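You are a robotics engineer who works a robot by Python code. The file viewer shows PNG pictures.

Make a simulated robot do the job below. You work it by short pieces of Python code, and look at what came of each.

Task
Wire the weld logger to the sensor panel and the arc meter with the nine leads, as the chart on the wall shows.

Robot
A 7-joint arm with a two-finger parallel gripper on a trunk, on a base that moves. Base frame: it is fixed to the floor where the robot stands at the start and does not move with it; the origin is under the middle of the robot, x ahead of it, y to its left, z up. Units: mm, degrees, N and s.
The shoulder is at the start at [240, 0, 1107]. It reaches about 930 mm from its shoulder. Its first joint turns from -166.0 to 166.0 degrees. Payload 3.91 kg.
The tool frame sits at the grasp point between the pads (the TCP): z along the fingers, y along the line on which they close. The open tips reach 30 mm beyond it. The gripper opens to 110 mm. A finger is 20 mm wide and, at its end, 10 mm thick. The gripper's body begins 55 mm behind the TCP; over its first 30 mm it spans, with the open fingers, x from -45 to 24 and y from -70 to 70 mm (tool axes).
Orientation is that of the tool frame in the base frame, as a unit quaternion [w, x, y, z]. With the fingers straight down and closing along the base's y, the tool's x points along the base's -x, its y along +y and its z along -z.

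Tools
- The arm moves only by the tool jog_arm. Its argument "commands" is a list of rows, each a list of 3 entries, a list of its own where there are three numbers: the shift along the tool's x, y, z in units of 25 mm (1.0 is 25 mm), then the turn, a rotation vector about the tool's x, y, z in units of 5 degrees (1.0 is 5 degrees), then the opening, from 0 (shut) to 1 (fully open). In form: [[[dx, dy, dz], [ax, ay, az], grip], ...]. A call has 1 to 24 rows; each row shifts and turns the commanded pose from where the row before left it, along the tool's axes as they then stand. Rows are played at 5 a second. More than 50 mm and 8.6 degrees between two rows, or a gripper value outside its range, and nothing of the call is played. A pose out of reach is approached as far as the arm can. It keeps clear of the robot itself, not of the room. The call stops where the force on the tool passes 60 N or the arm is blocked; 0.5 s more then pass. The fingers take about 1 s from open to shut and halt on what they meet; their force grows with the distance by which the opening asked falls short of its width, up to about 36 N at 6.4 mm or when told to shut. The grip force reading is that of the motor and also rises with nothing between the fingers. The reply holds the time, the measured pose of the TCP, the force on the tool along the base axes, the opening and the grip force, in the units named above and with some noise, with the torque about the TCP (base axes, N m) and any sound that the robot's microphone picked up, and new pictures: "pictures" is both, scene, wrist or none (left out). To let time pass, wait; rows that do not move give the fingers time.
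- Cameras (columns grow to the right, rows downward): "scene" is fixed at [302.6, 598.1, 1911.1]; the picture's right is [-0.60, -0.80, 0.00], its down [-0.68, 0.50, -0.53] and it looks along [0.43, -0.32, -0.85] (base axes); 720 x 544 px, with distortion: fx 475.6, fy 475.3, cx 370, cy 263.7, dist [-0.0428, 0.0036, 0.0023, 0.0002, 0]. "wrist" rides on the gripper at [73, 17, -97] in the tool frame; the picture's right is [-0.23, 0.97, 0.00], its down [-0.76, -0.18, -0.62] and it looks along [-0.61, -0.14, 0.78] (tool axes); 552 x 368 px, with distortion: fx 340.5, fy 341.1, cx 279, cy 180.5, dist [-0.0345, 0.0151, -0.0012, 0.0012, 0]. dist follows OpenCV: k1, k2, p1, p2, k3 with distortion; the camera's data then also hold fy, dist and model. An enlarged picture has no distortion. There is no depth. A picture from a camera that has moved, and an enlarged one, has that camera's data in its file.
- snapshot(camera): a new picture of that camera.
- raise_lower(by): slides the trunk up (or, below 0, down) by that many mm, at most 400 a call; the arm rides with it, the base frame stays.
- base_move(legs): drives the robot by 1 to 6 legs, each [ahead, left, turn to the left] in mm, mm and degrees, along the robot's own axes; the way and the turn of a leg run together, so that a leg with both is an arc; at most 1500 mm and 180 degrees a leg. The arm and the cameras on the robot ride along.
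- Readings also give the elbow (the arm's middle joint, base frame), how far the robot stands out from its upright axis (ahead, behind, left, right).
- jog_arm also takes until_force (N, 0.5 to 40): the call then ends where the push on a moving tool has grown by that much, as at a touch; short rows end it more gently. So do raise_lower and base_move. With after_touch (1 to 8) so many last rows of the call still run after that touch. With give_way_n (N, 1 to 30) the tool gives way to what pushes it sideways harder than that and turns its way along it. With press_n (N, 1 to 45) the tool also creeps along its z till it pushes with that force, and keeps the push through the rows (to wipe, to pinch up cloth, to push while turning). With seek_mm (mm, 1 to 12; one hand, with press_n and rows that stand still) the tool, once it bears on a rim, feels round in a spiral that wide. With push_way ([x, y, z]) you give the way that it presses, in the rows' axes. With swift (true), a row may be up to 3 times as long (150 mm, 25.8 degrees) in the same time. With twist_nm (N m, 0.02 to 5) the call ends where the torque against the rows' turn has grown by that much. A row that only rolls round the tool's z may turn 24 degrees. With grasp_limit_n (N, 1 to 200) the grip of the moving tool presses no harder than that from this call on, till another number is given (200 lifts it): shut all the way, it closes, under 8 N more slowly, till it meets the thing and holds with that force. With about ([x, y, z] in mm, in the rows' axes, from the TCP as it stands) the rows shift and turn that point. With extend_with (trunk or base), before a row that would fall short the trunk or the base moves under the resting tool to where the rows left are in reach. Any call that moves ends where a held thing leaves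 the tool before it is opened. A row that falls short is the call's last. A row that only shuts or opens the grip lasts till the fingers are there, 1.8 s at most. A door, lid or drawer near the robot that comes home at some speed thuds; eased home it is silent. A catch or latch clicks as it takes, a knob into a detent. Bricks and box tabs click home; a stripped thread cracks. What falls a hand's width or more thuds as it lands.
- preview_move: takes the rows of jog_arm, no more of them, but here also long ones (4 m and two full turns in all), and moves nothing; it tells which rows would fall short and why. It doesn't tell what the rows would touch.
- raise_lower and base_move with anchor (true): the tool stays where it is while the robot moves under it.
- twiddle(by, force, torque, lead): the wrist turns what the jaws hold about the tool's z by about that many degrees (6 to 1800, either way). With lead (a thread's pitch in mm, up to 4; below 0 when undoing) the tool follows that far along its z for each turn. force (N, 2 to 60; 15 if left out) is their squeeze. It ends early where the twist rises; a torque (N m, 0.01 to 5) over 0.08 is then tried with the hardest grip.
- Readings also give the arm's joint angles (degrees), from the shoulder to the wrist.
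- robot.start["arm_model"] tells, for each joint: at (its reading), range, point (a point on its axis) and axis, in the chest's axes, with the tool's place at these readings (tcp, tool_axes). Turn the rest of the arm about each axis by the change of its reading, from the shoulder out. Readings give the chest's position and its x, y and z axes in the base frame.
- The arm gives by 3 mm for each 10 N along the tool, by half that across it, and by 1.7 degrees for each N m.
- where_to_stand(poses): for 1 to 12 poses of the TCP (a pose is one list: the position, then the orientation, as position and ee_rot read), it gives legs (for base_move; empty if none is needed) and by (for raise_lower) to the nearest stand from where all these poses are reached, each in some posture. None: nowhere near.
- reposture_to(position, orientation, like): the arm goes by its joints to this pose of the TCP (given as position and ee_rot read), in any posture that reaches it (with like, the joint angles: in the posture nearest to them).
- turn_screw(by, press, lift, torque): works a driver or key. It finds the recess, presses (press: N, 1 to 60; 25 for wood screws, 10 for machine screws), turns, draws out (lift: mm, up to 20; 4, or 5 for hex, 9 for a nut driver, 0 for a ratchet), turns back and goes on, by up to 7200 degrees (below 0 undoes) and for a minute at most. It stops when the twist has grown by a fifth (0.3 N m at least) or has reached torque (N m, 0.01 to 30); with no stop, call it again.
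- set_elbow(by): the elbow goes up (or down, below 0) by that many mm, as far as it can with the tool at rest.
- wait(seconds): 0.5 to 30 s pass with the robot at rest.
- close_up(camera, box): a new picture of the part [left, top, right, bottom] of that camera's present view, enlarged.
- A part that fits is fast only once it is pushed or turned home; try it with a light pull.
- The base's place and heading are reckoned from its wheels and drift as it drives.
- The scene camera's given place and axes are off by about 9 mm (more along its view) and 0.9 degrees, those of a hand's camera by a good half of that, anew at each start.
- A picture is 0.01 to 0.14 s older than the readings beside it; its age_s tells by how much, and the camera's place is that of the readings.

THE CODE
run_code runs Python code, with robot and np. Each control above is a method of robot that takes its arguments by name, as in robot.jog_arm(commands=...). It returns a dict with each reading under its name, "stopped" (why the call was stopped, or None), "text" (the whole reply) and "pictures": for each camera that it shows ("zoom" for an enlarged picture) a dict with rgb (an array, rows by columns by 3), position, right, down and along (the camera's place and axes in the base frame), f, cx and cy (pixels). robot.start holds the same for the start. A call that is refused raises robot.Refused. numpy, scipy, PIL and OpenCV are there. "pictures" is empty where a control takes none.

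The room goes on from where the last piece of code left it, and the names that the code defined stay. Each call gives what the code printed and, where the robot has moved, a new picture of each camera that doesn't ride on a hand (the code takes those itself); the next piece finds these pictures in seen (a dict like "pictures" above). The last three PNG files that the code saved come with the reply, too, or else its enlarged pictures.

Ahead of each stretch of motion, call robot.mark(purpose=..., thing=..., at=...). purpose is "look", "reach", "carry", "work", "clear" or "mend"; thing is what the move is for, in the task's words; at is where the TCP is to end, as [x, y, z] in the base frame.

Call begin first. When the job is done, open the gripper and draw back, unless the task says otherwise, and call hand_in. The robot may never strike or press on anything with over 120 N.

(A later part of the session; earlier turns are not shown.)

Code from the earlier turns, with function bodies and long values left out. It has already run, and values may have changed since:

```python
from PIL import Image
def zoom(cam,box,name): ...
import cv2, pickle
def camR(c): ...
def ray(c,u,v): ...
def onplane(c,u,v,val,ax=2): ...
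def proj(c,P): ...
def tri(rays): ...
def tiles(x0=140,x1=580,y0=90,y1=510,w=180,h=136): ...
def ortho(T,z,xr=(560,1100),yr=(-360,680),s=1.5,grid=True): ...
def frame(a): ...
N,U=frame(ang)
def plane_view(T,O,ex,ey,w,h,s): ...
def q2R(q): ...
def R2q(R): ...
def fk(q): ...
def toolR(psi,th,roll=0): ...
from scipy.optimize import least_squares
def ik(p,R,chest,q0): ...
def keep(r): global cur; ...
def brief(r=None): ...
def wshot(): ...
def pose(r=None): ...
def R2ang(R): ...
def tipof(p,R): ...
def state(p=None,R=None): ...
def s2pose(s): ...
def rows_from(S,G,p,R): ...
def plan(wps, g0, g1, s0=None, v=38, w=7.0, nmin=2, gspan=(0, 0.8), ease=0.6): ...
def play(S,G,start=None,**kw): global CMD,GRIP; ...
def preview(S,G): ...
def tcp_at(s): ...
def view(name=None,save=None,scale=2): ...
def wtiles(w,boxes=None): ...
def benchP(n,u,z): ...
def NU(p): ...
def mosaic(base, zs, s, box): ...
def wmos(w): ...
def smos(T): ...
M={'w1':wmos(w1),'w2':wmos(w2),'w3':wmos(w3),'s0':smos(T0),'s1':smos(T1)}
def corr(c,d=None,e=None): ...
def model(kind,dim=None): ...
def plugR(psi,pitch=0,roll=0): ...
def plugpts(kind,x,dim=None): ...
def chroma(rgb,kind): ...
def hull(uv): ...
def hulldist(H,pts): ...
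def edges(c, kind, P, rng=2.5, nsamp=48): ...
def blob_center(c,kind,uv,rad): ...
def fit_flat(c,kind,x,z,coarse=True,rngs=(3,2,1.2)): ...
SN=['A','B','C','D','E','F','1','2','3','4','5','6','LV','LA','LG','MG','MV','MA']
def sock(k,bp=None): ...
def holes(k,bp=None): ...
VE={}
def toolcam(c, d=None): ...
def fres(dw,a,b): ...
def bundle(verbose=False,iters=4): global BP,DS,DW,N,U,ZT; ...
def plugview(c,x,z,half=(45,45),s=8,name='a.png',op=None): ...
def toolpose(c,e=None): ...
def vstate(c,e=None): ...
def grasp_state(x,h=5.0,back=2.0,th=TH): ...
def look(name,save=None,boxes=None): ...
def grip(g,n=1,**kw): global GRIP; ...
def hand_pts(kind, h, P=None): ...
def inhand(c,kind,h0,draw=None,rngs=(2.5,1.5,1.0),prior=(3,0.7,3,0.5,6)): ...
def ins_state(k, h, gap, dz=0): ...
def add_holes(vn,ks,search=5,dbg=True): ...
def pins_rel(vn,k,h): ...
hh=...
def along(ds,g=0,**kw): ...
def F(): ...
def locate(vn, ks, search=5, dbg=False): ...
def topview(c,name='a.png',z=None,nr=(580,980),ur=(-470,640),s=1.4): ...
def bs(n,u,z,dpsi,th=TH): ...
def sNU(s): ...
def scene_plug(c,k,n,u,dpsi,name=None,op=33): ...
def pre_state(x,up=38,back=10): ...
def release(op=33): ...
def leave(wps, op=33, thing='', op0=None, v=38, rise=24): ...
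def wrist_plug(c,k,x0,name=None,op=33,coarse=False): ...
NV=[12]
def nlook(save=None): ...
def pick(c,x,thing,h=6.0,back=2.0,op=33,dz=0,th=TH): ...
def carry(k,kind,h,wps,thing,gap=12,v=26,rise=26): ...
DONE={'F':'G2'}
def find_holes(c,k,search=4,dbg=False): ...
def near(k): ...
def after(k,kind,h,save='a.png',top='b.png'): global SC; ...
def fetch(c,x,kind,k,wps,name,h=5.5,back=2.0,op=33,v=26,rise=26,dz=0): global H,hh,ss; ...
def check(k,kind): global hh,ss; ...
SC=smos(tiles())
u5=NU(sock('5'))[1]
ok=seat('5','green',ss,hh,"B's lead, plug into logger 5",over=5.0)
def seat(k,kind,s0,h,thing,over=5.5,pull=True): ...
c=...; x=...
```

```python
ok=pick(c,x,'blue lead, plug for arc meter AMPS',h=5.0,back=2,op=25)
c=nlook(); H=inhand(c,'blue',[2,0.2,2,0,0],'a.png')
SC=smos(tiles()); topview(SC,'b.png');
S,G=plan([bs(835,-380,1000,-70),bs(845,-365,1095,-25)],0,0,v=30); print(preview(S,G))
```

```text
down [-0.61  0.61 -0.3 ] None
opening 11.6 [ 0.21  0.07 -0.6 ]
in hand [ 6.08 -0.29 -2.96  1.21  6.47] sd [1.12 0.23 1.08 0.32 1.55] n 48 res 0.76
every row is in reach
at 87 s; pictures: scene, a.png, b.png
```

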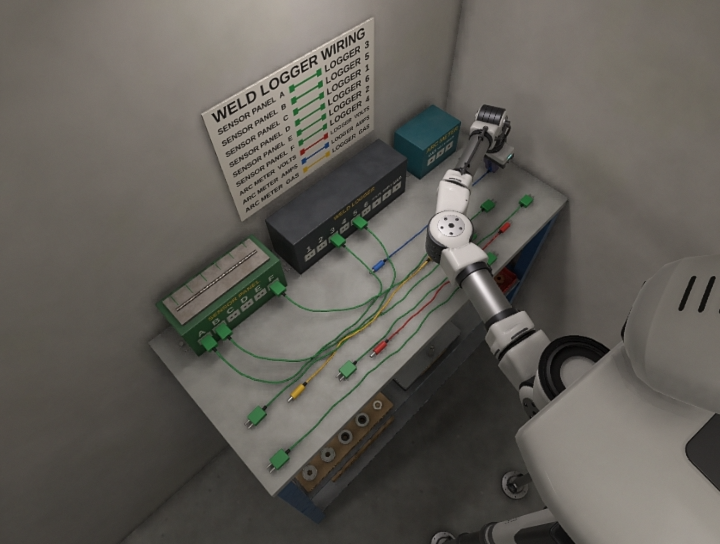

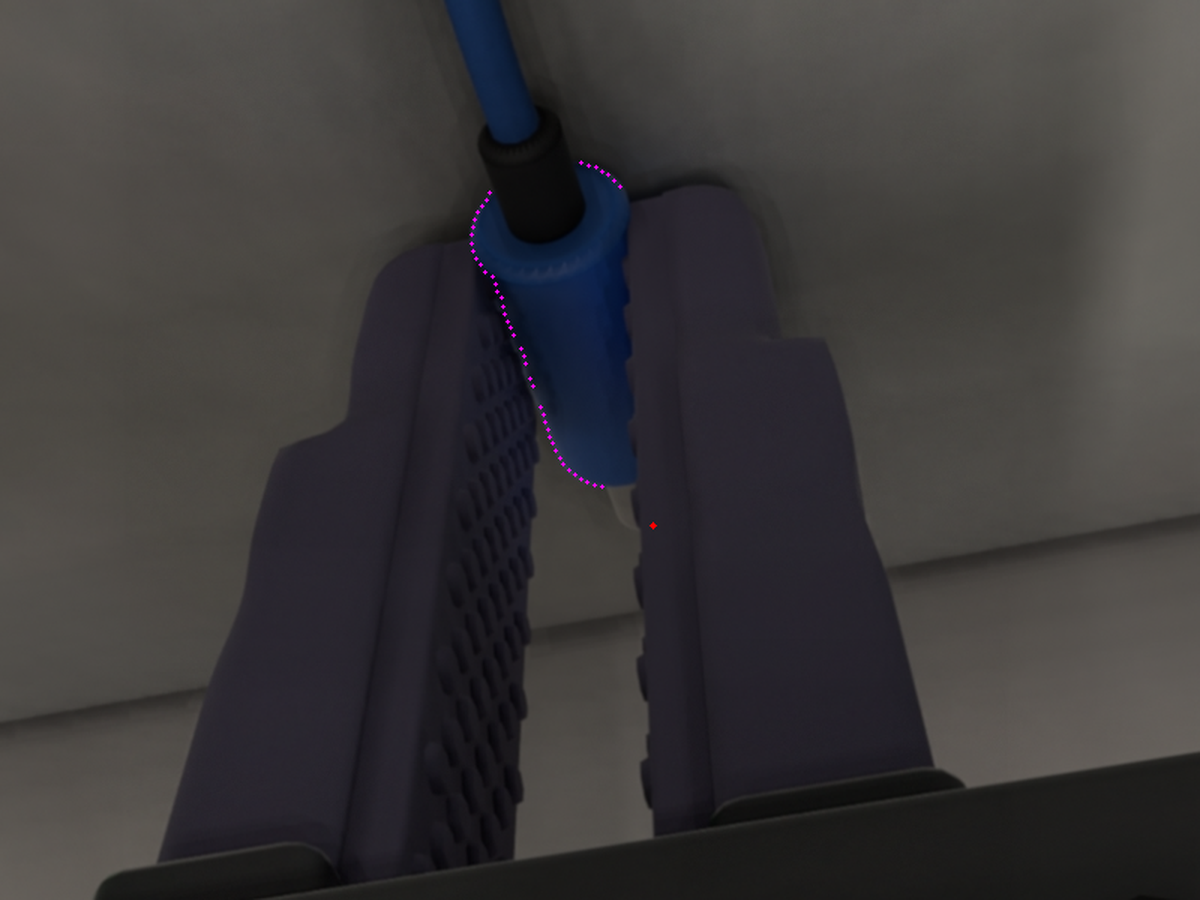

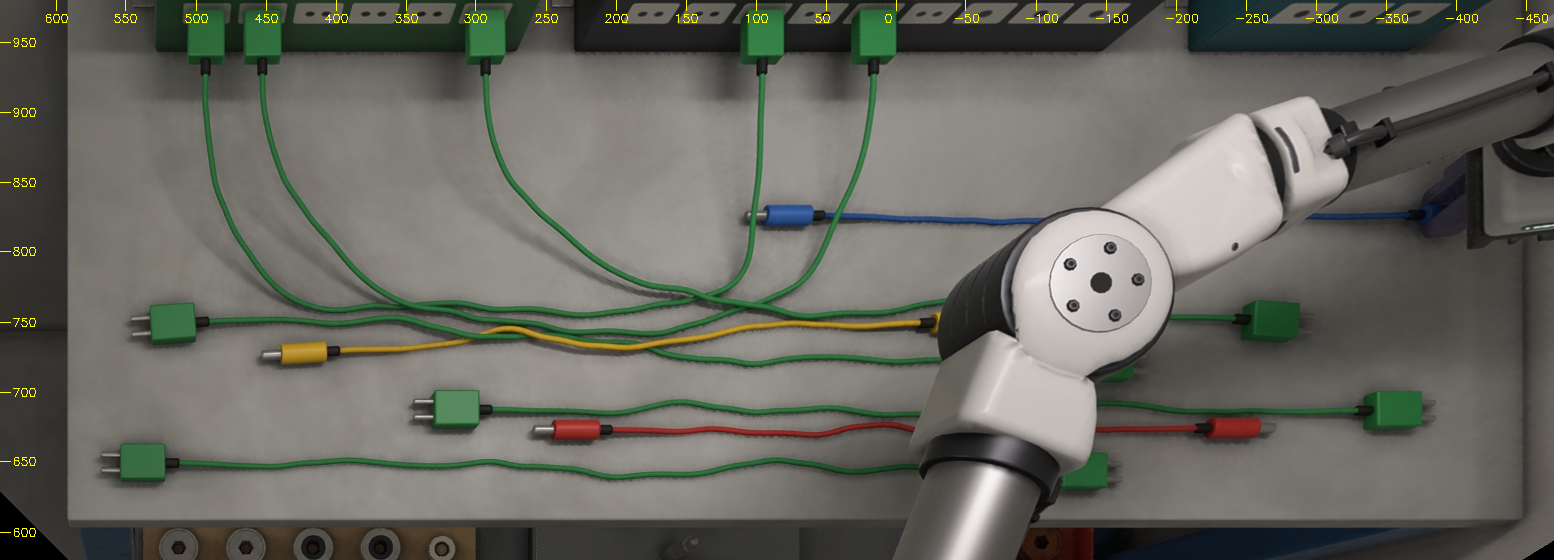

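```python
def inhand(c,kind,h0,draw=None,rngs=(2.5,1.5,1.0),prior=None):
    prior=prior or ((3,0.7,3,0.5,6) if kind=='green' else (2,0.15,2,0.3,3))
    tc=toolcam(c); w=c['opening']/2; h=np.array(h0,float); h0=h.copy()
    Hf=hull(proj(tc,[[x,y,z] for x in(-10.5,10.5) for y in(w-0.3,w+11) for z in(30,-30)]))
    for rng in rngs:
        E,sc=edges(tc,kind,hand_pts(kind,h),rng,nsamp=110 if kind=='green' else 170); E=E[hulldist(Hf,E)>5]
        if kind!='green':
            Hl=hull(proj(tc,hand_pts(kind,h,np.array([[x,y,z] for x in(-15,9) for y in(-9,-3) for z in(0,6.)])))); E=E[hulldist(Hl,E)>0]
        s=least_squares(lambda y:np.r_[hulldist(hull(proj(tc,hand_pts(kind,y))),E)/1.0,(y-h0)/np.array(prior)],h,loss='soft_l1',f_scale=0.7,x_scale=1.0); h=s.x
    sd=np.sqrt(np.diag(np.linalg.inv(s.jac.T@s.jac))); print('in hand',h,'sd',sd,'n',len(E),'res',np.median(abs(s.fun)).round(2))
    if draw:
        im=c['rgb'].copy()
        for p in E: cv2.circle(im,tuple(p.round().astype(int)),1,(255,0,255),-1)
        pins=[[30,5.5,0],[30,-5.5,0]] if kind=='green' else [[29,3.5*np.cos(a),3.5*np.sin(a)] for a in np.linspace(0,6.28,12)]
        for p in proj(tc,hand_pts(kind,h,np.array(pins,float))): cv2.circle(im,tuple(p.round().astype(int)),1,(255,0,0),-1)
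        Image.fromarray(im[150:750,450:1250]).resize((1200,900),Image.LANCZOS).save(draw)
    return h
c0=c; p,R=toolpose(c); print(sNU(vstate(c)),NU([x[0],x[1],0]))
H=inhand(c,'blue',[2,0.2,2,0.2,0]); H=inhand(c,'blue',[2,0.2,2,0.2,0],'c.png',prior=(2,0.15,1,0.3,0.3))
s0=state(); up=s0.copy(); up[2]+=30
top=bs(845,-362,1095,-25)
robot.mark(purpose='carry',thing='blue lead, drawn out from under the green cables on the way to arc meter AMPS',at=tcp_at(top))
S,G=plan([up,bs(833,-380,1010,-68),top],0,0,v=26); play(S,G); brief()
SC=smos(tiles()); topview(SC,'b.png');
```

```text
[ 825.05 -385.67  907.44  -89.67   19.73   -0.15] [ 825.01 -387.79    0.  ]
in hand [2.51 0.26 0.41 0.53 1.44] sd [0.81 0.14 0.77 0.32 1.1 ] n 34 res 0.27
in hand [1.44 0.44 1.42 0.34 0.07] sd [0.4  0.11 0.4  0.24 0.31] n 34 res 0.31
{'t': 90.2, 'stopped': None, 'position': [882.8, -211.9, 1122.9], 'contact_force': [0.8, 0.4, -0.2], 'torque': [-0.01, 0.0, 0.02], 'opening': 11.6, 'grasp_force': 36.0, 'joint angles': [9.3, 109.8, 89.3, 54.3, -90.8, -88.6, -48.3], 'elbow': [639.6, 109.3, 1232.6]}
at 90 s; pictures: scene, c.png, b.png
```

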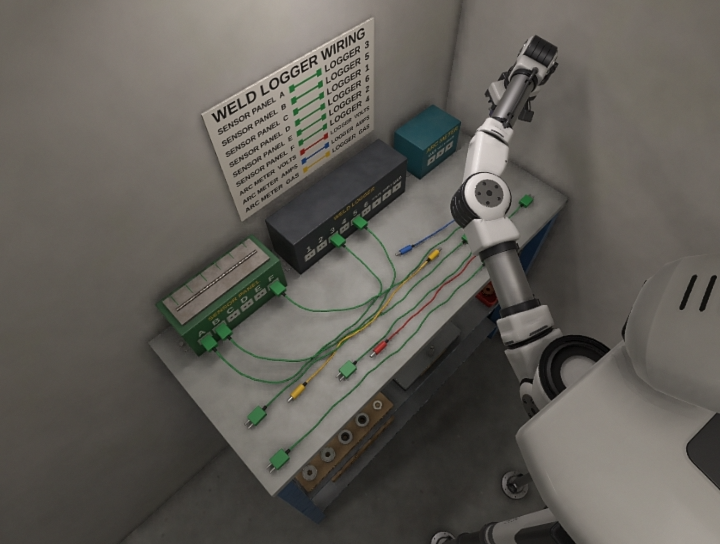

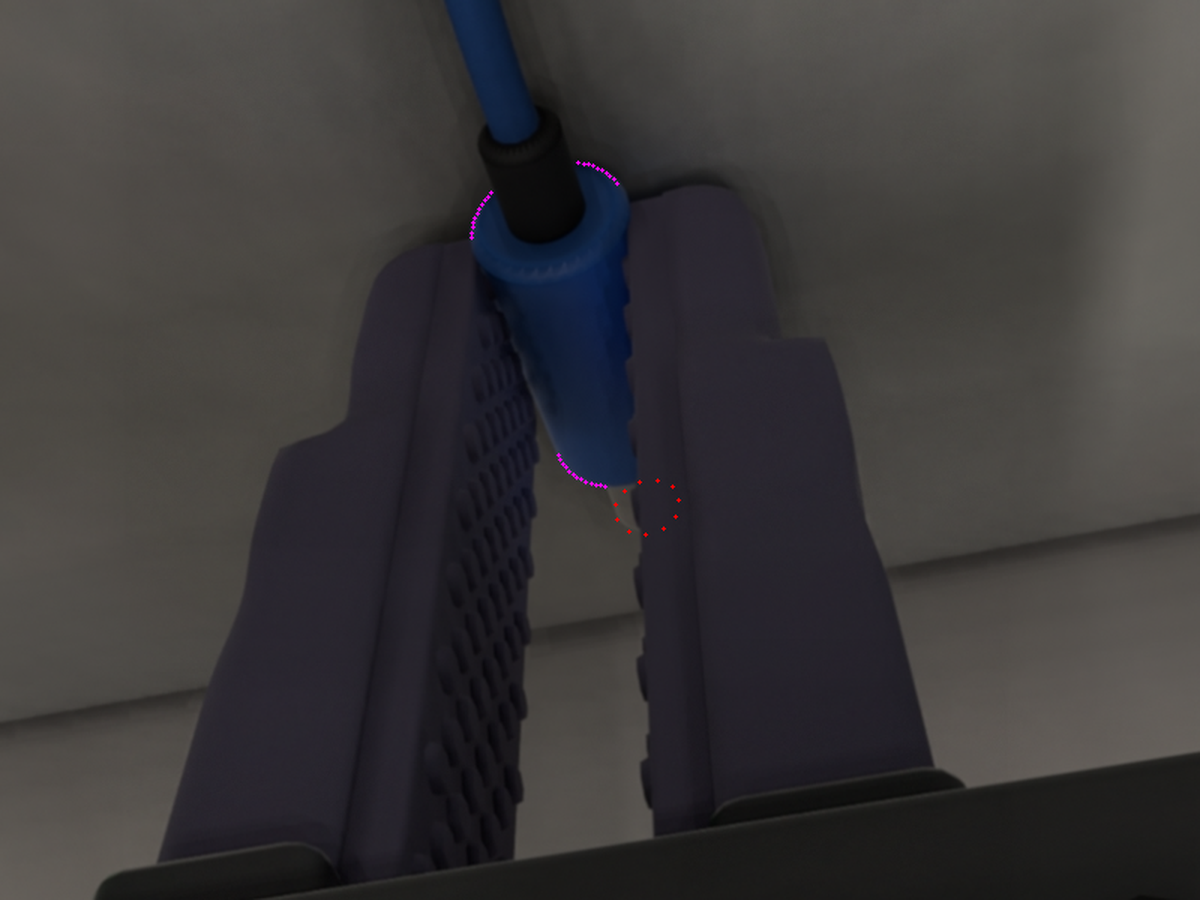

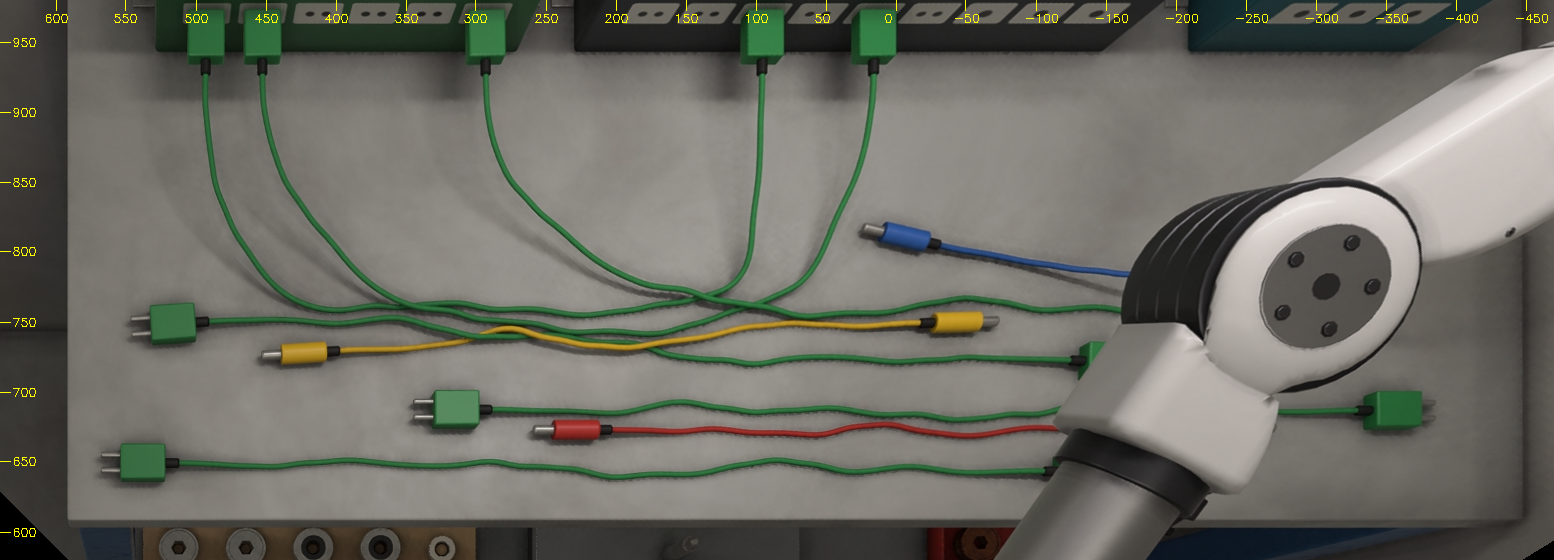

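```python
def carry_to(k,h,wps,thing,gap=12,v=26):
    s0=state(); tgt=ins_state(k,h,gap,dz=-0.3)
    robot.mark(purpose='carry',thing=thing,at=tcp_at(tgt))
    S,G=plan(list(wps)+[tgt],0,0,s0=s0,v=v); print(np.array([sNU(s)[:4] for s in S]).round(0).tolist()); play(S,G,start=s0); brief()
uMA=NU(sock('MA'))[1]
carry_to('MA',[H[0],0.3,H[2],0,0],[bs(885,uMA-4,990,-3)],'blue lead, plug to arc meter AMPS')
c=check('MA','blue'); h2=inhand(c,'blue',H,'c.png',prior=(2,0.15,1,0.3,0.3))
SC=smos(tiles()); topview(SC,'b.png');
```

```text
[[848.0, -357.0, 1087.0, -23.0], [856.0, -350.0, 1066.0, -17.0], [864.0, -343.0, 1045.0, -12.0], [872.0, -338.0, 1023.0, -8.0], [881.0, -333.0, 1002.0, -4.0], [889.0, -330.0, 980.0, -2.0], [897.0, -328.0, 958.0, -0.0], [900.0, -328.0, 949.0, -0.0]]
{'t': 92.4, 'stopped': None, 'position': [930.5, -175.5, 978.2], 'contact_force': [-0.1, 0.1, -0.3], 'torque': [-0.02, 0.01, 0.03], 'opening': 11.6, 'grasp_force': 36.3, 'joint angles': [8.9, 99.1, 97.5, 52.3, -83.1, -83.0, -71.2], 'elbow': [657.1, 107.0, 1166.9]}
in hand [1.88 0.4  1.19 0.26 1.88] sd [0.75 0.14 0.71 0.32 1.03] n 25 res 0.28
located [ 1.22 -0.73  0.28  0.04 -0.01 -0.06] [('MG', 0, 0.0), ('MV', 0, 0.0)]
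pins [-11.84  -2.27   1.08] [ 900.2  -330.04  949.6    -0.36   19.81    0.05]
in hand [0.9  0.53 2.06 0.04 0.25] sd [0.45 0.15 0.46 0.55 0.44] n 25 res 0.42
at 92 s; pictures: scene, a.png, c.png, b.png
```

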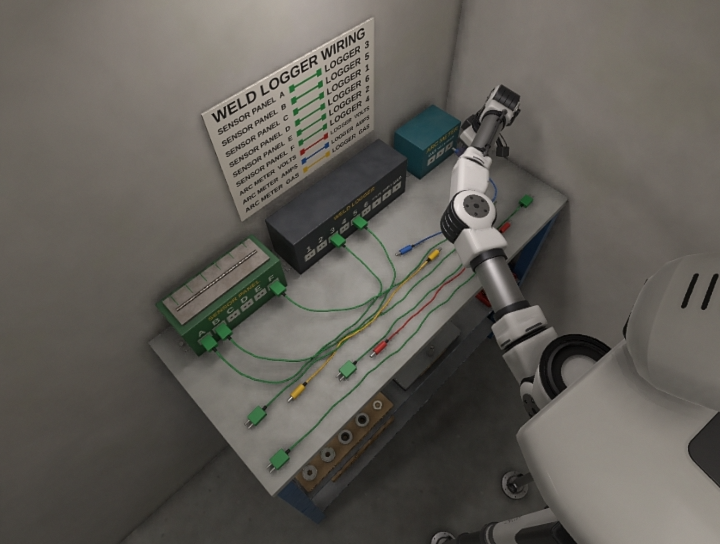

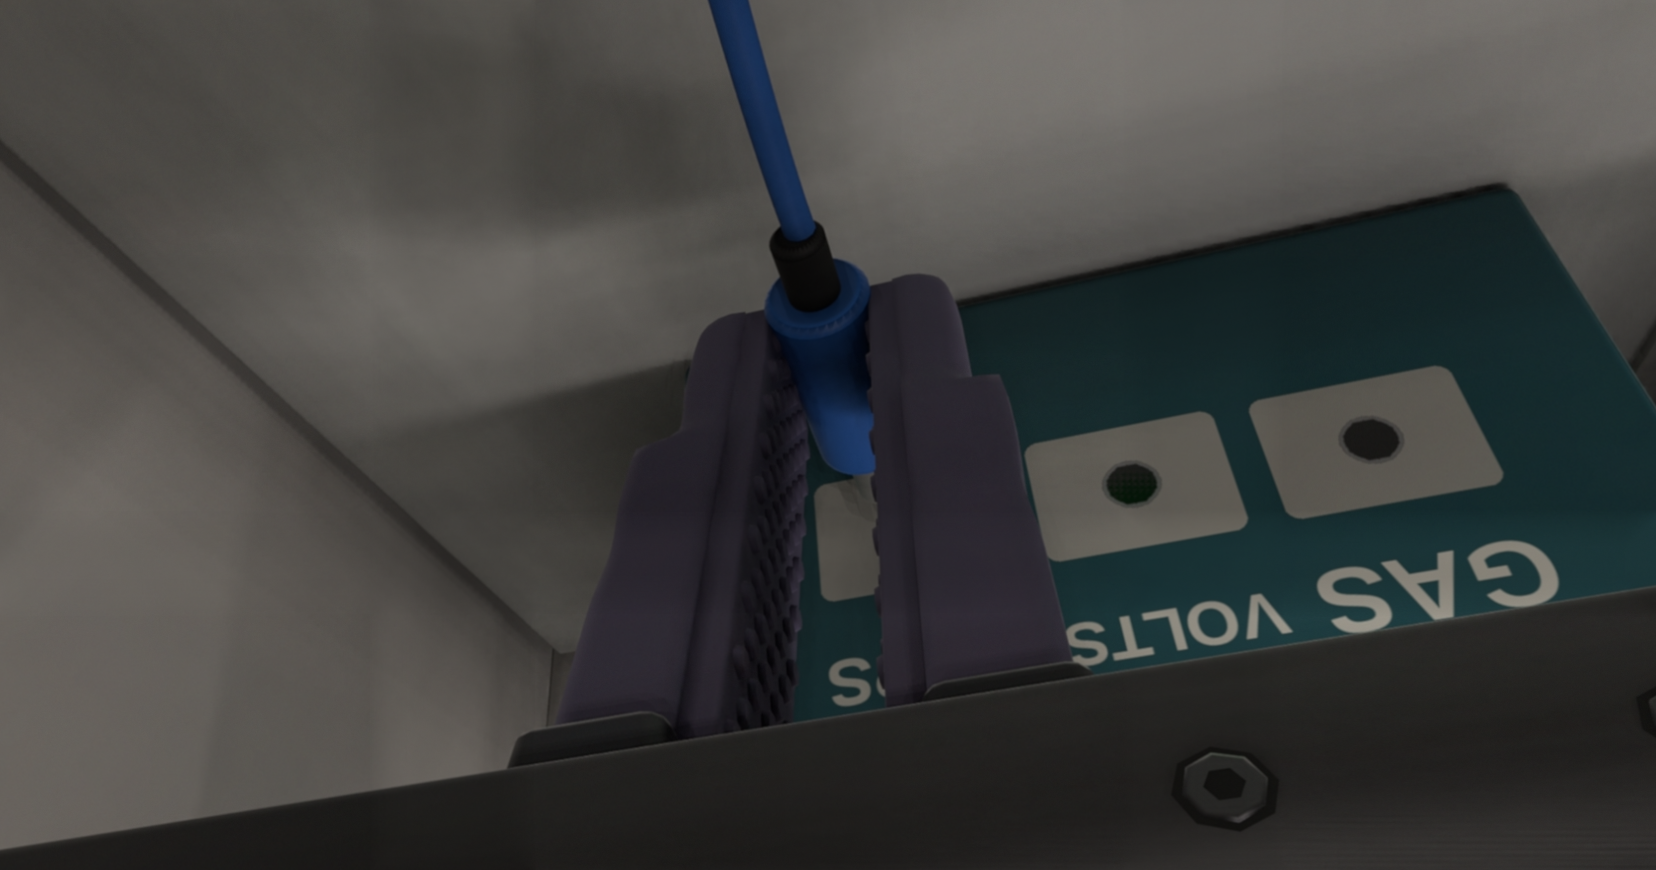

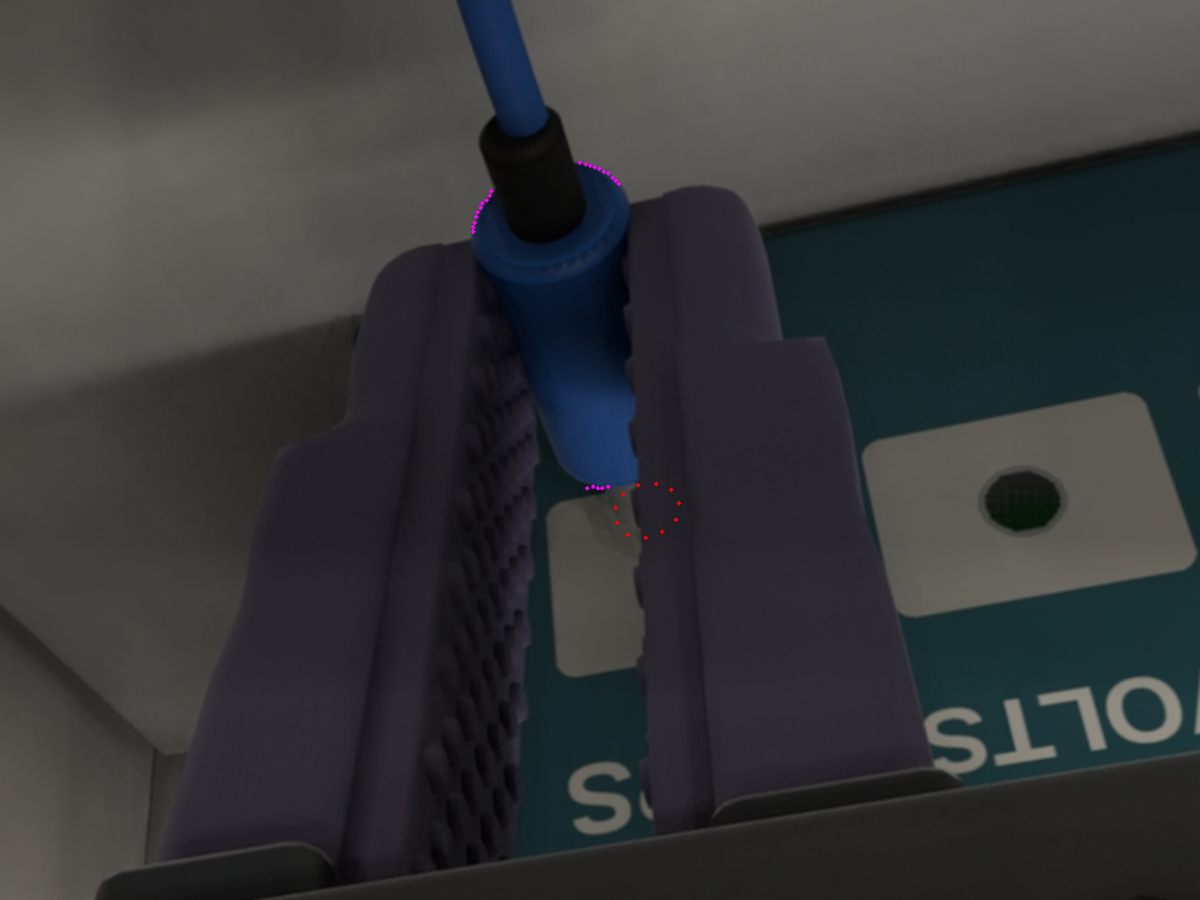

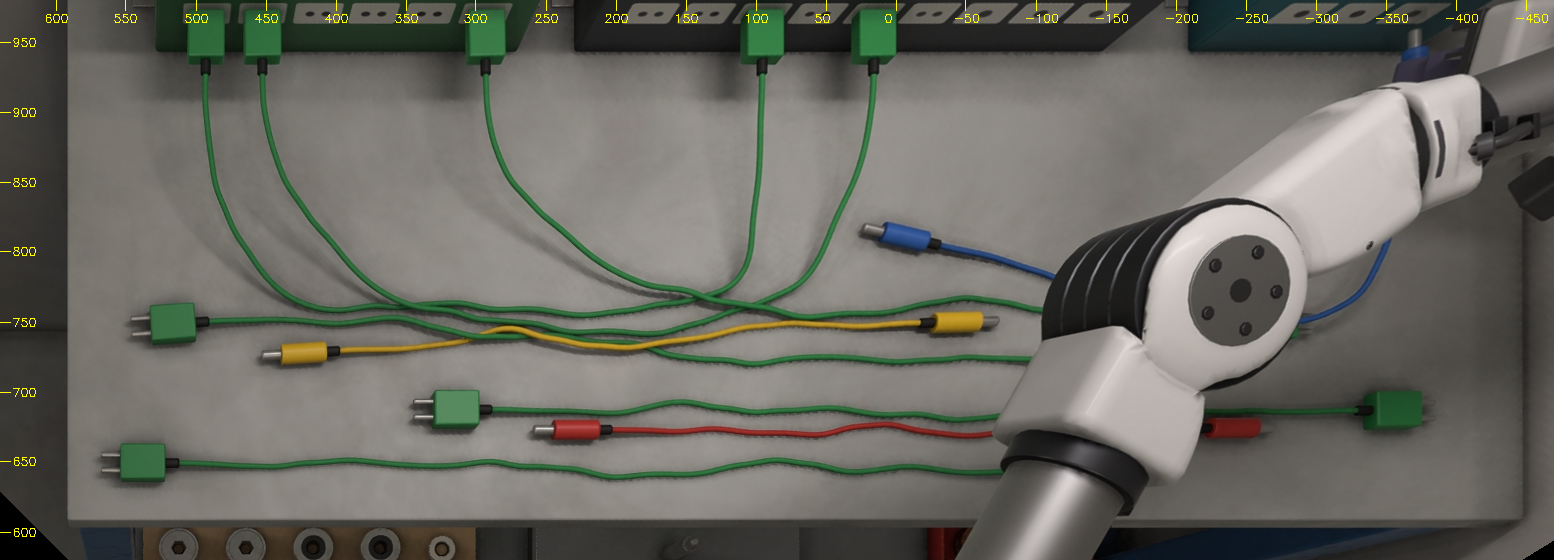

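```python
Hb=np.array([1.4,0.4,1.5,0.2,0]); print(pins_rel(c['name'],'MA',Hb))
ok=seat('MA','blue',ss,Hb,'blue lead, plug into arc meter AMPS'); print(ok)
c=after('MA','blue',Hb)
```

```text
[-12.31  -2.3    0.41]
push [-3.85  0.04  0.8 ] moved 12.0 stopped in row 9: the force on the tool changed by as much as was asked; the commanded pose now lies on the row's line, as far along as the tool got | no sound
False
in hand [2.   0.43 0.81 0.79 1.23] sd [0.75 0.13 0.7  0.37 1.06] n 34 res 0.28
located [ 0.06 -0.32  0.3   0.08  0.01 -0.05] [('MG', 0, 0.0), ('MV', 0, 0.0)]
pin tips past the face [-0.77  0.05 -1.98]
at 95 s; pictures: scene, a.png, b.png
```

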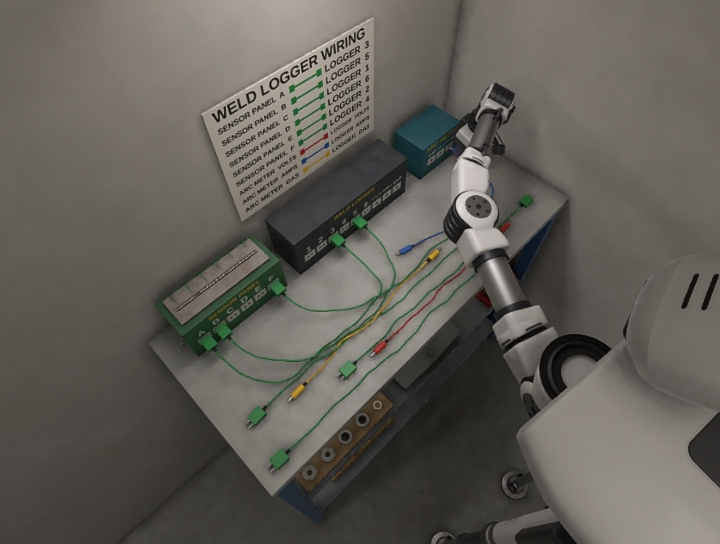

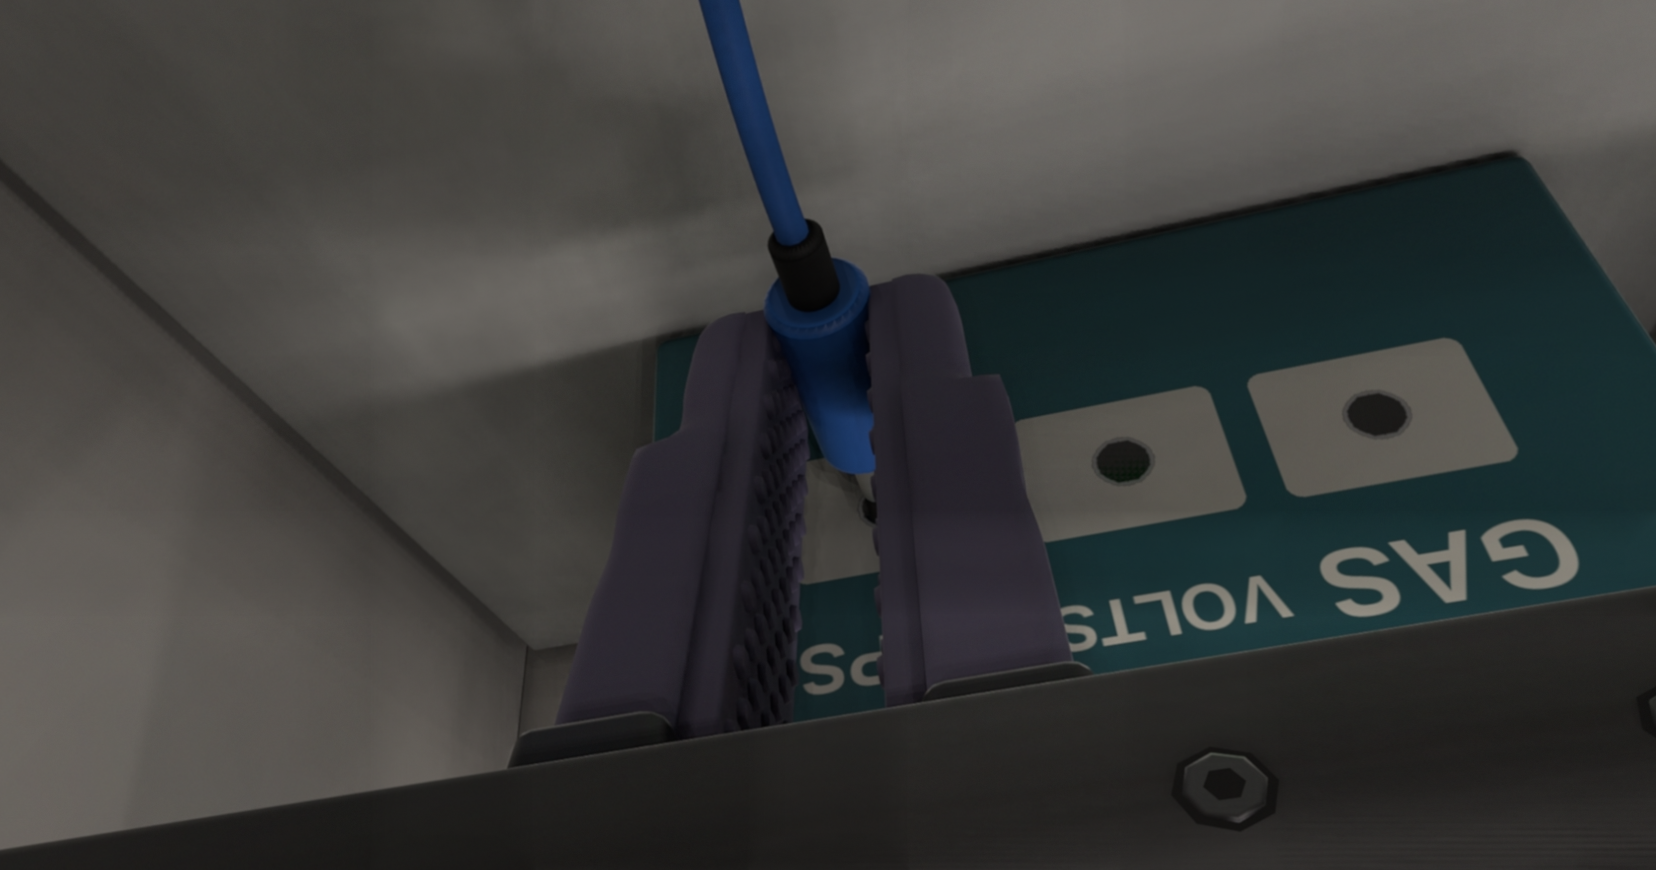

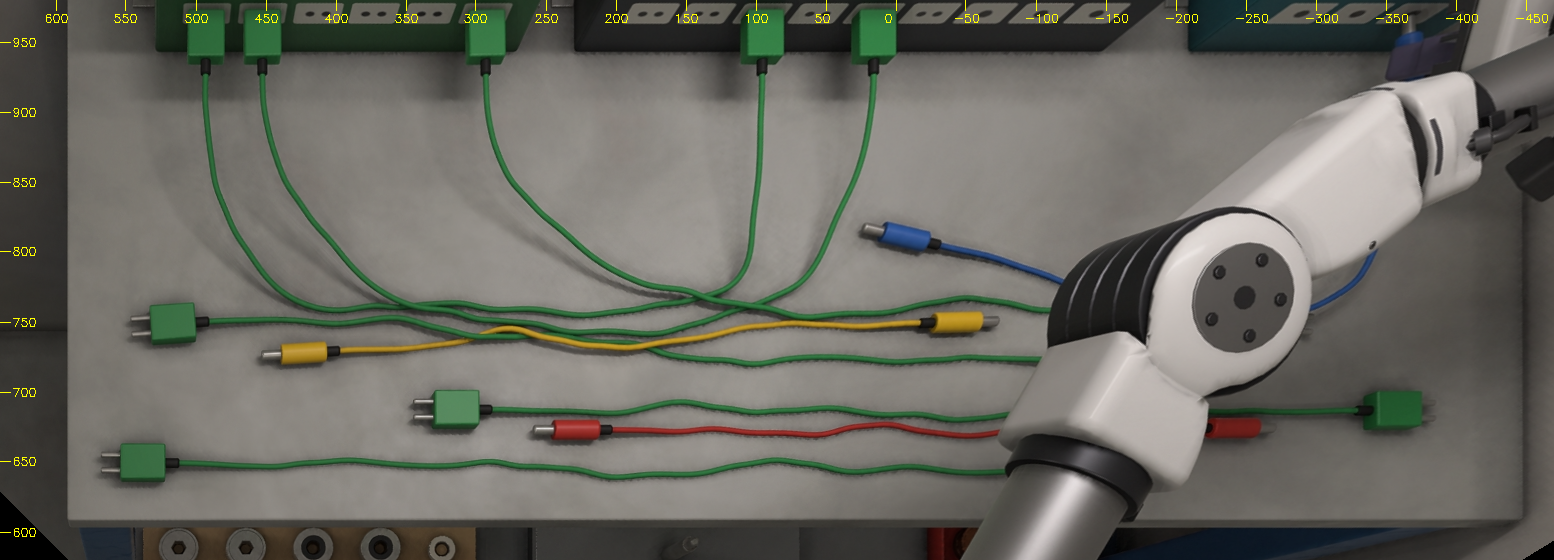

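```python
print(pins_rel(c['name'],'MA',Hb), sNU(vstate(c,VE[c['name']])), sNU(vstate(c)), sNU(state()), sNU(ins_state('MA',Hb,0)))
cp=M['w%d'%(NV[0]-1)]; print(sNU(vstate(cp,VE[cp['name']])), sNU(vstate(cp)), sNU(state(cp['tcp'],cp['R'])))
def faceview(c,k,h,kind,name='a.png',w=110,ht=50,s=12):
    cc=corr(c,None,VE.get(c['name'])); O=sock(k)+U*w*0.75+np.array([0,0,ht/2])
    v=plane_view([cc],O,-U,[0,0,-1],w,ht,s); v=(255*(v/255.)**0.6).astype(np.uint8).copy()
    def px(P): d=P-O; return (int(round(-d@U*s)),int(round(-d[2]*s)))
    for j in SN:
        for P in holes(j): cv2.circle(v,px(P),int((2.88 if SN.index(j)<12 else 4.2)*s),(255,255,0),1)
    p,R=toolpose(c,VE.get(c['name']))
    for y in ([5.5,-5.5] if kind=='green' else [0]):
        t=p+R@hand_pts(kind,h,np.array([[30,y,0.]]))[0]; cv2.circle(v,px(t),int((2 if kind=='green' else 3.5)*s),(255,0,0),1)
    Image.fromarray(v).save(name)
faceview(c,'MA',Hb,'blue'); faceview(cp,'MA',Hb,'blue','b.png')
```

```text
[-1.36 -0.3  -1.93] [ 911.15 -328.29  947.62    0.1    19.17    0.04] [ 911.14 -328.    947.31    0.16   19.16   -0.04] [ 909.94 -327.79  947.67    0.27   19.19   -0.04] [ 912.52 -327.83  949.09   -0.2    20.      0.  ]
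[ 900.2  -330.04  949.6    -0.36   19.81    0.05] [ 899.12 -329.13  949.33   -0.3    19.8     0.02] [ 898.23 -328.56  949.97   -0.19   19.76   -0.01]
at 95 s; pictures: a.png, b.png
```

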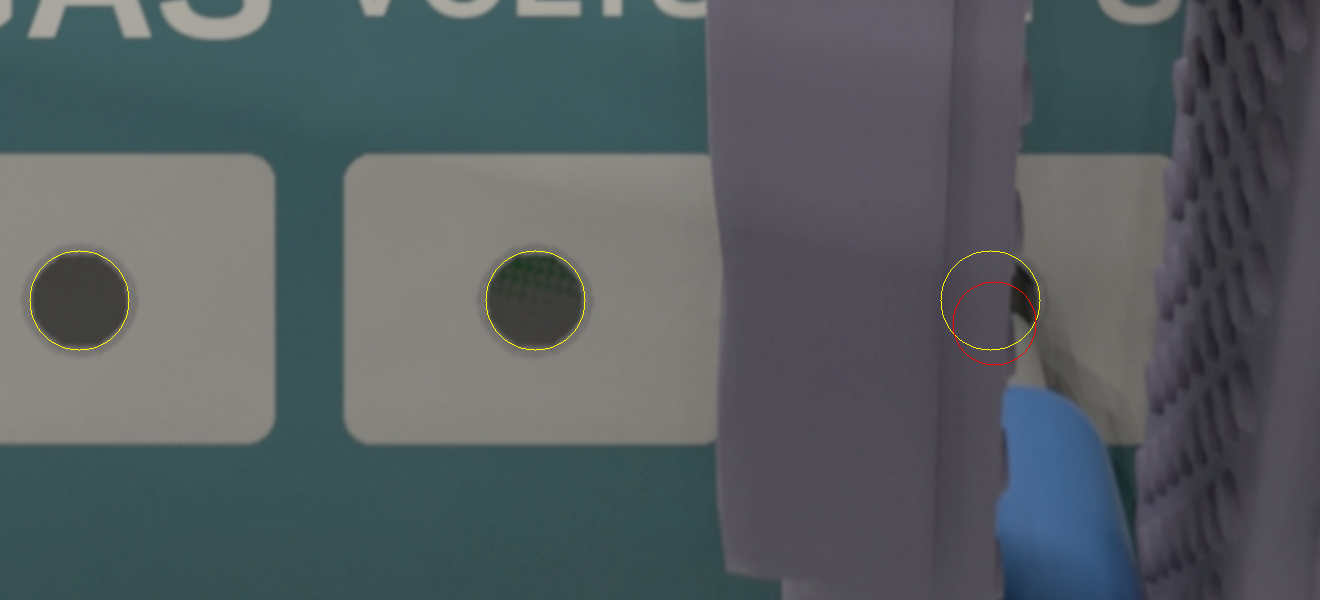

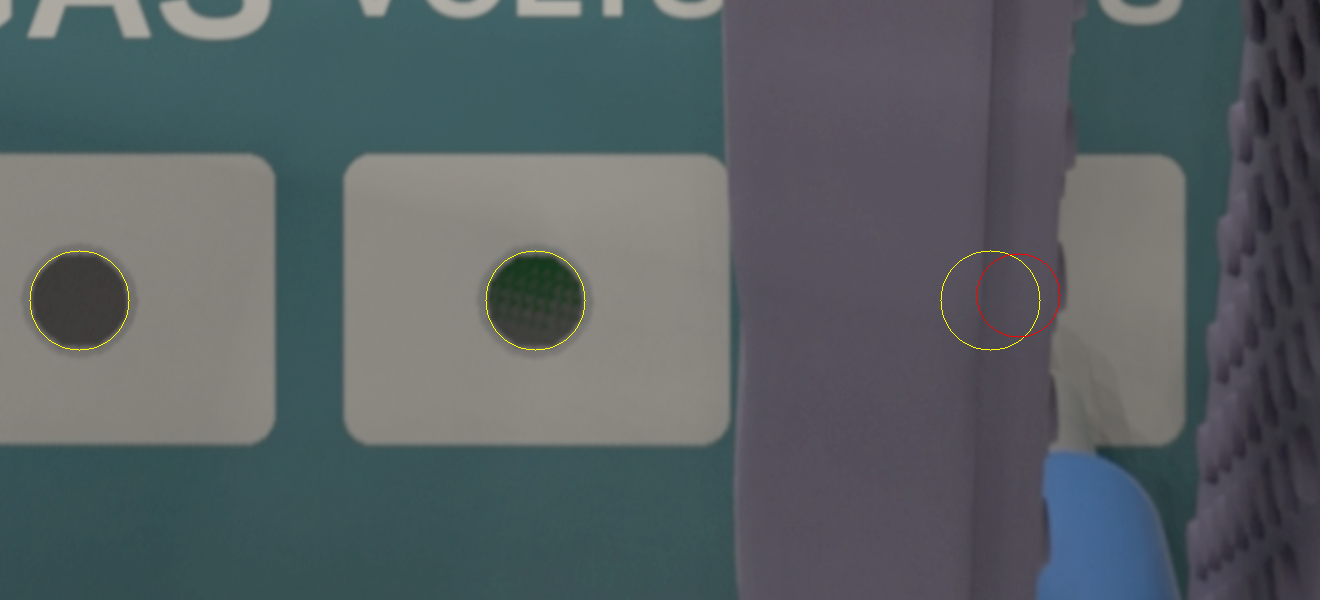

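```python
Hb=np.array([2.7,0.35,0.6,0.2,0])
s=state(); t=s.copy(); t[:3]+=-4*N+np.array([0,0,1.2])
robot.mark(purpose='mend',thing='blue lead, plug at arc meter AMPS',at=tcp_at(t))
play(np.array([(s+t)/2,t]),np.zeros(2),start=s); brief()
c=nlook('b.png'); ss=locate(c['name'],near('MA')); print(pins_rel(c['name'],'MA',Hb),sNU(ss)); faceview(c,'MA',Hb,'blue')
```

```text
{'t': 96.1, 'stopped': None, 'position': [940.2, -173.6, 977.5], 'contact_force': [-0.5, 0.0, 0.0], 'torque': [0.0, 0.0, -0.02], 'opening': 11.6, 'grasp_force': 36.3, 'joint angles': [9.5, 98.4, 96.6, 49.9, -82.1, -83.2, -69.9], 'elbow': [655.1, 105.6, 1162.9]}
located [ 1.17  1.46  0.71  0.04 -0.01 -0.03] [('MG', 0, 0.0), ('MV', 0, 0.0)]
[-2.02  0.61 -0.65] [ 909.2  -327.32  949.43    0.07   19.85   -0.01]
at 96 s; pictures: scene, b.png, a.png
```

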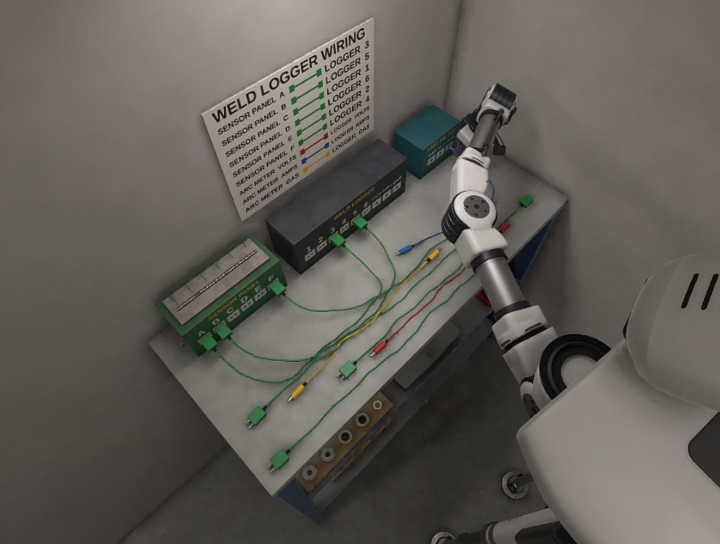

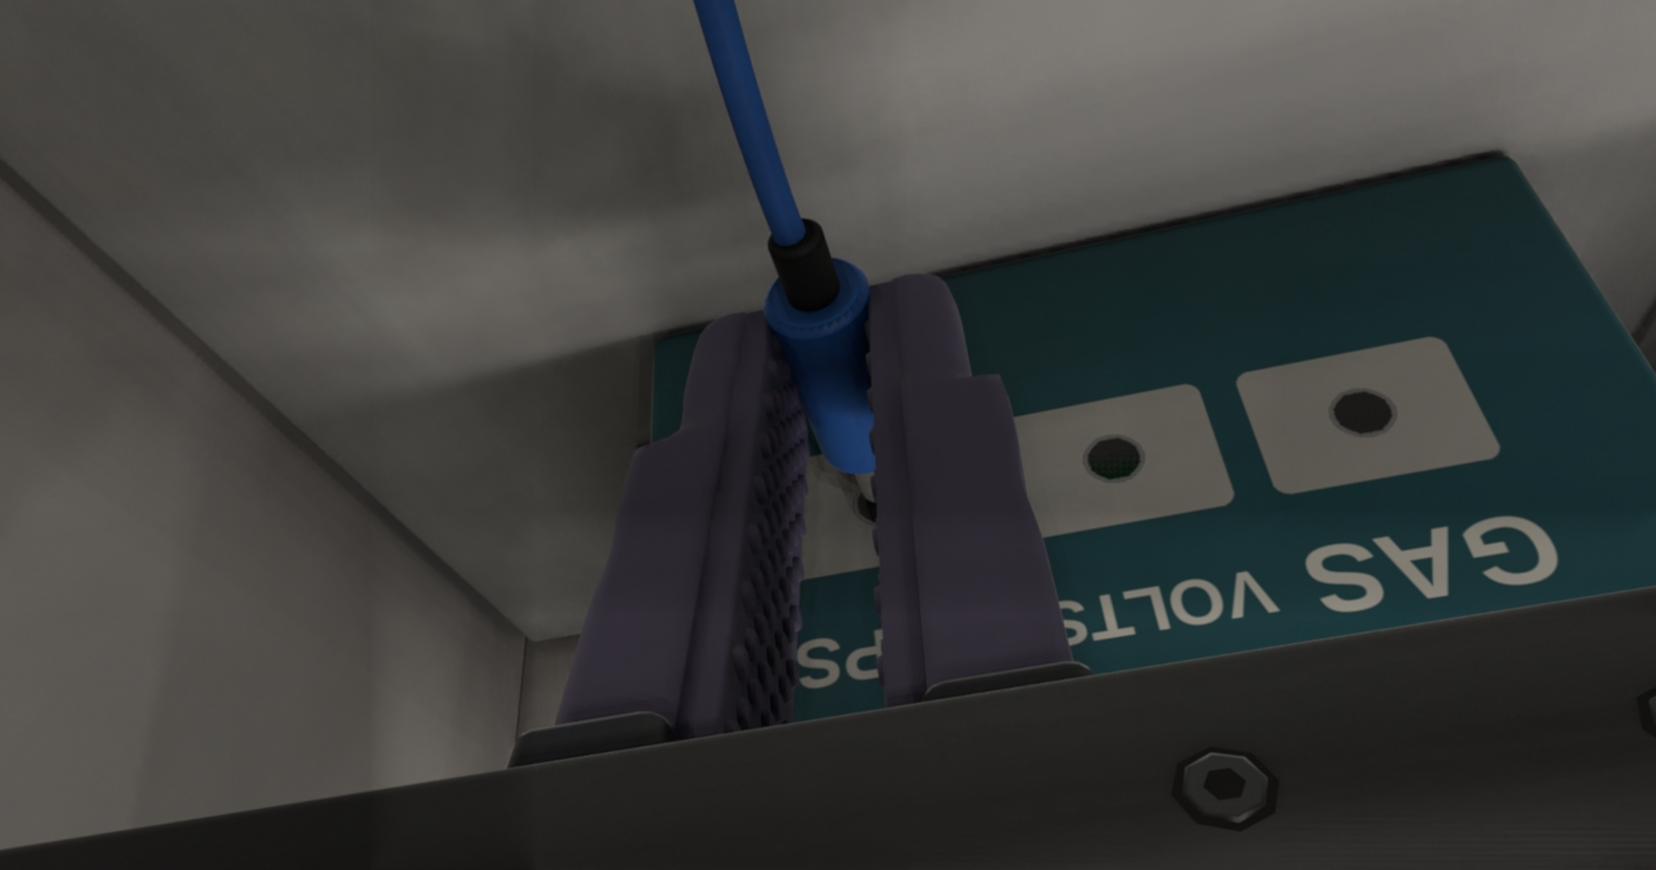

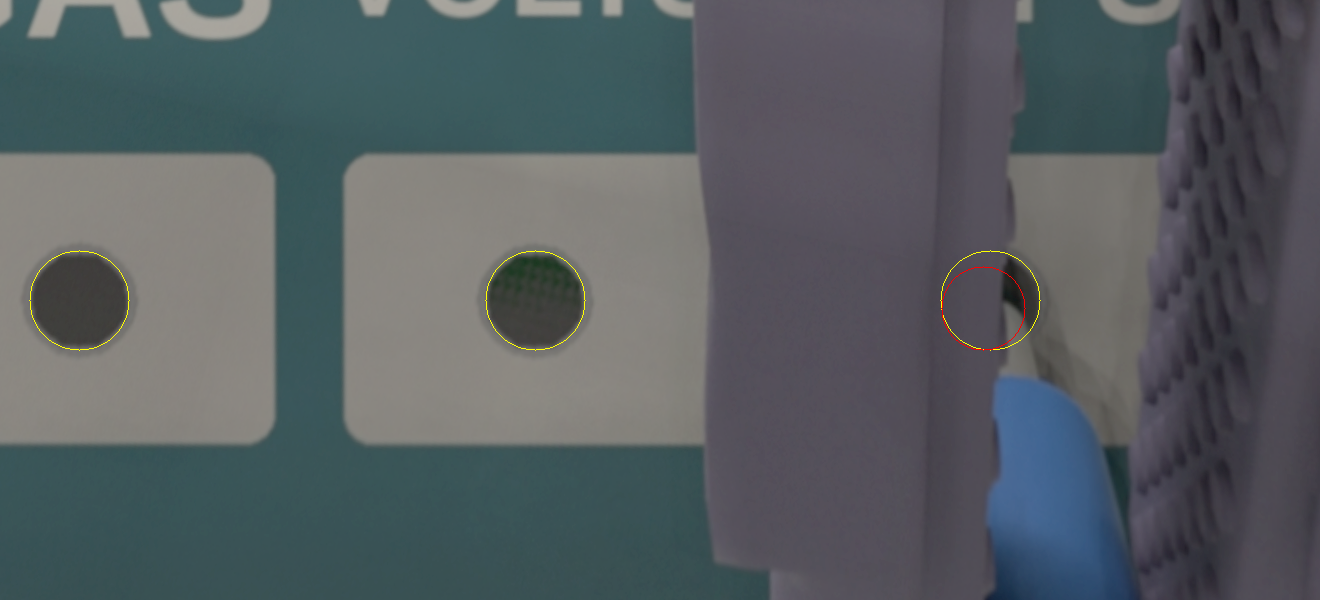

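```python
def seat(k,kind,s0,h,thing,over=5.5,pull=True,dz=0.0,gaps=None,uf=24):
    hs=np.array(h,float); hs[3]=0; hs[4]=hs[4] if abs(hs[4])>1.2 else 0
    hs[:3]=np.array(h[:3])+plugR(h[3],h[4])@[30,0,0]-plugR(hs[3],hs[4])@[30,0,0]
    g=gaps or [8.5,5.5,3,0.5,-2,-5,-8,-11,-13.5,-15.5,-17.5,-14-over]
    S=np.array([ins_state(k,hs,x,dz=dz) for x in g]); off=s0-ins_state(k,hs,12,dz=dz); off[:3]-=N*(off[:3]@N)
    if gaps is None: S[0]+=0.35*off
    robot.mark(purpose='work',thing=thing,at=tcp_at(ins_state(k,hs,-14)))
    n0=NU(cur['position'])[0]; play(S,np.zeros(len(S)),start=s0,until_force=uf); f=F(); txt=cur['text']
    print('push',f,'moved',round(NU(cur['position'])[0]-n0,1),cur['stopped'],'|',txt[txt.find('heard'):] if 'heard' in txt else 'no sound')
    if 'heard' not in txt or not pull or cur['stopped']: return False
    n1=NU(cur['position'])[0]; d=(f[0]-6.5)/2.9
    along([d*0.55,d,d,d]); f=F(); txt=cur['text']; print('pull',f,'moved',round(NU(cur['position'])[0]-n1,1),txt[txt.find('heard'):] if 'heard' in txt else '')
    return f[0]>2
ok=seat('MA','blue',ss,Hb,'blue lead, plug into arc meter AMPS',dz=0.2,gaps=[1.5,0,-2,-5,-8,-11,-13.5,-15.5,-17.5,-19.5]); print(ok)
c=after('MA','blue',Hb); print(pins_rel(c['name'],'MA',Hb),sNU(vstate(c,VE[c['name']])))
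```

```text
push [-12.89   5.94   0.3 ] moved 17.2 None | heard: snap
pull [ 2.35 -0.5   1.3 ] moved -0.3 
True
in hand [ 2.79  0.41  0.51  0.63 -0.18] sd [0.89 0.17 0.93 0.51 2.66] n 13 res 0.24
located [ 0.62  0.79  0.32  0.07  0.   -0.06] [('MG', 0, 0.0), ('MV', 0, 0.0)]
pin tips past the face [13.98  0.38  0.79]
[13.89  0.09  0.97] [ 925.13 -328.    950.72    0.35   20.43   -0.11]
at 99 s; pictures: scene, a.png, b.png
```

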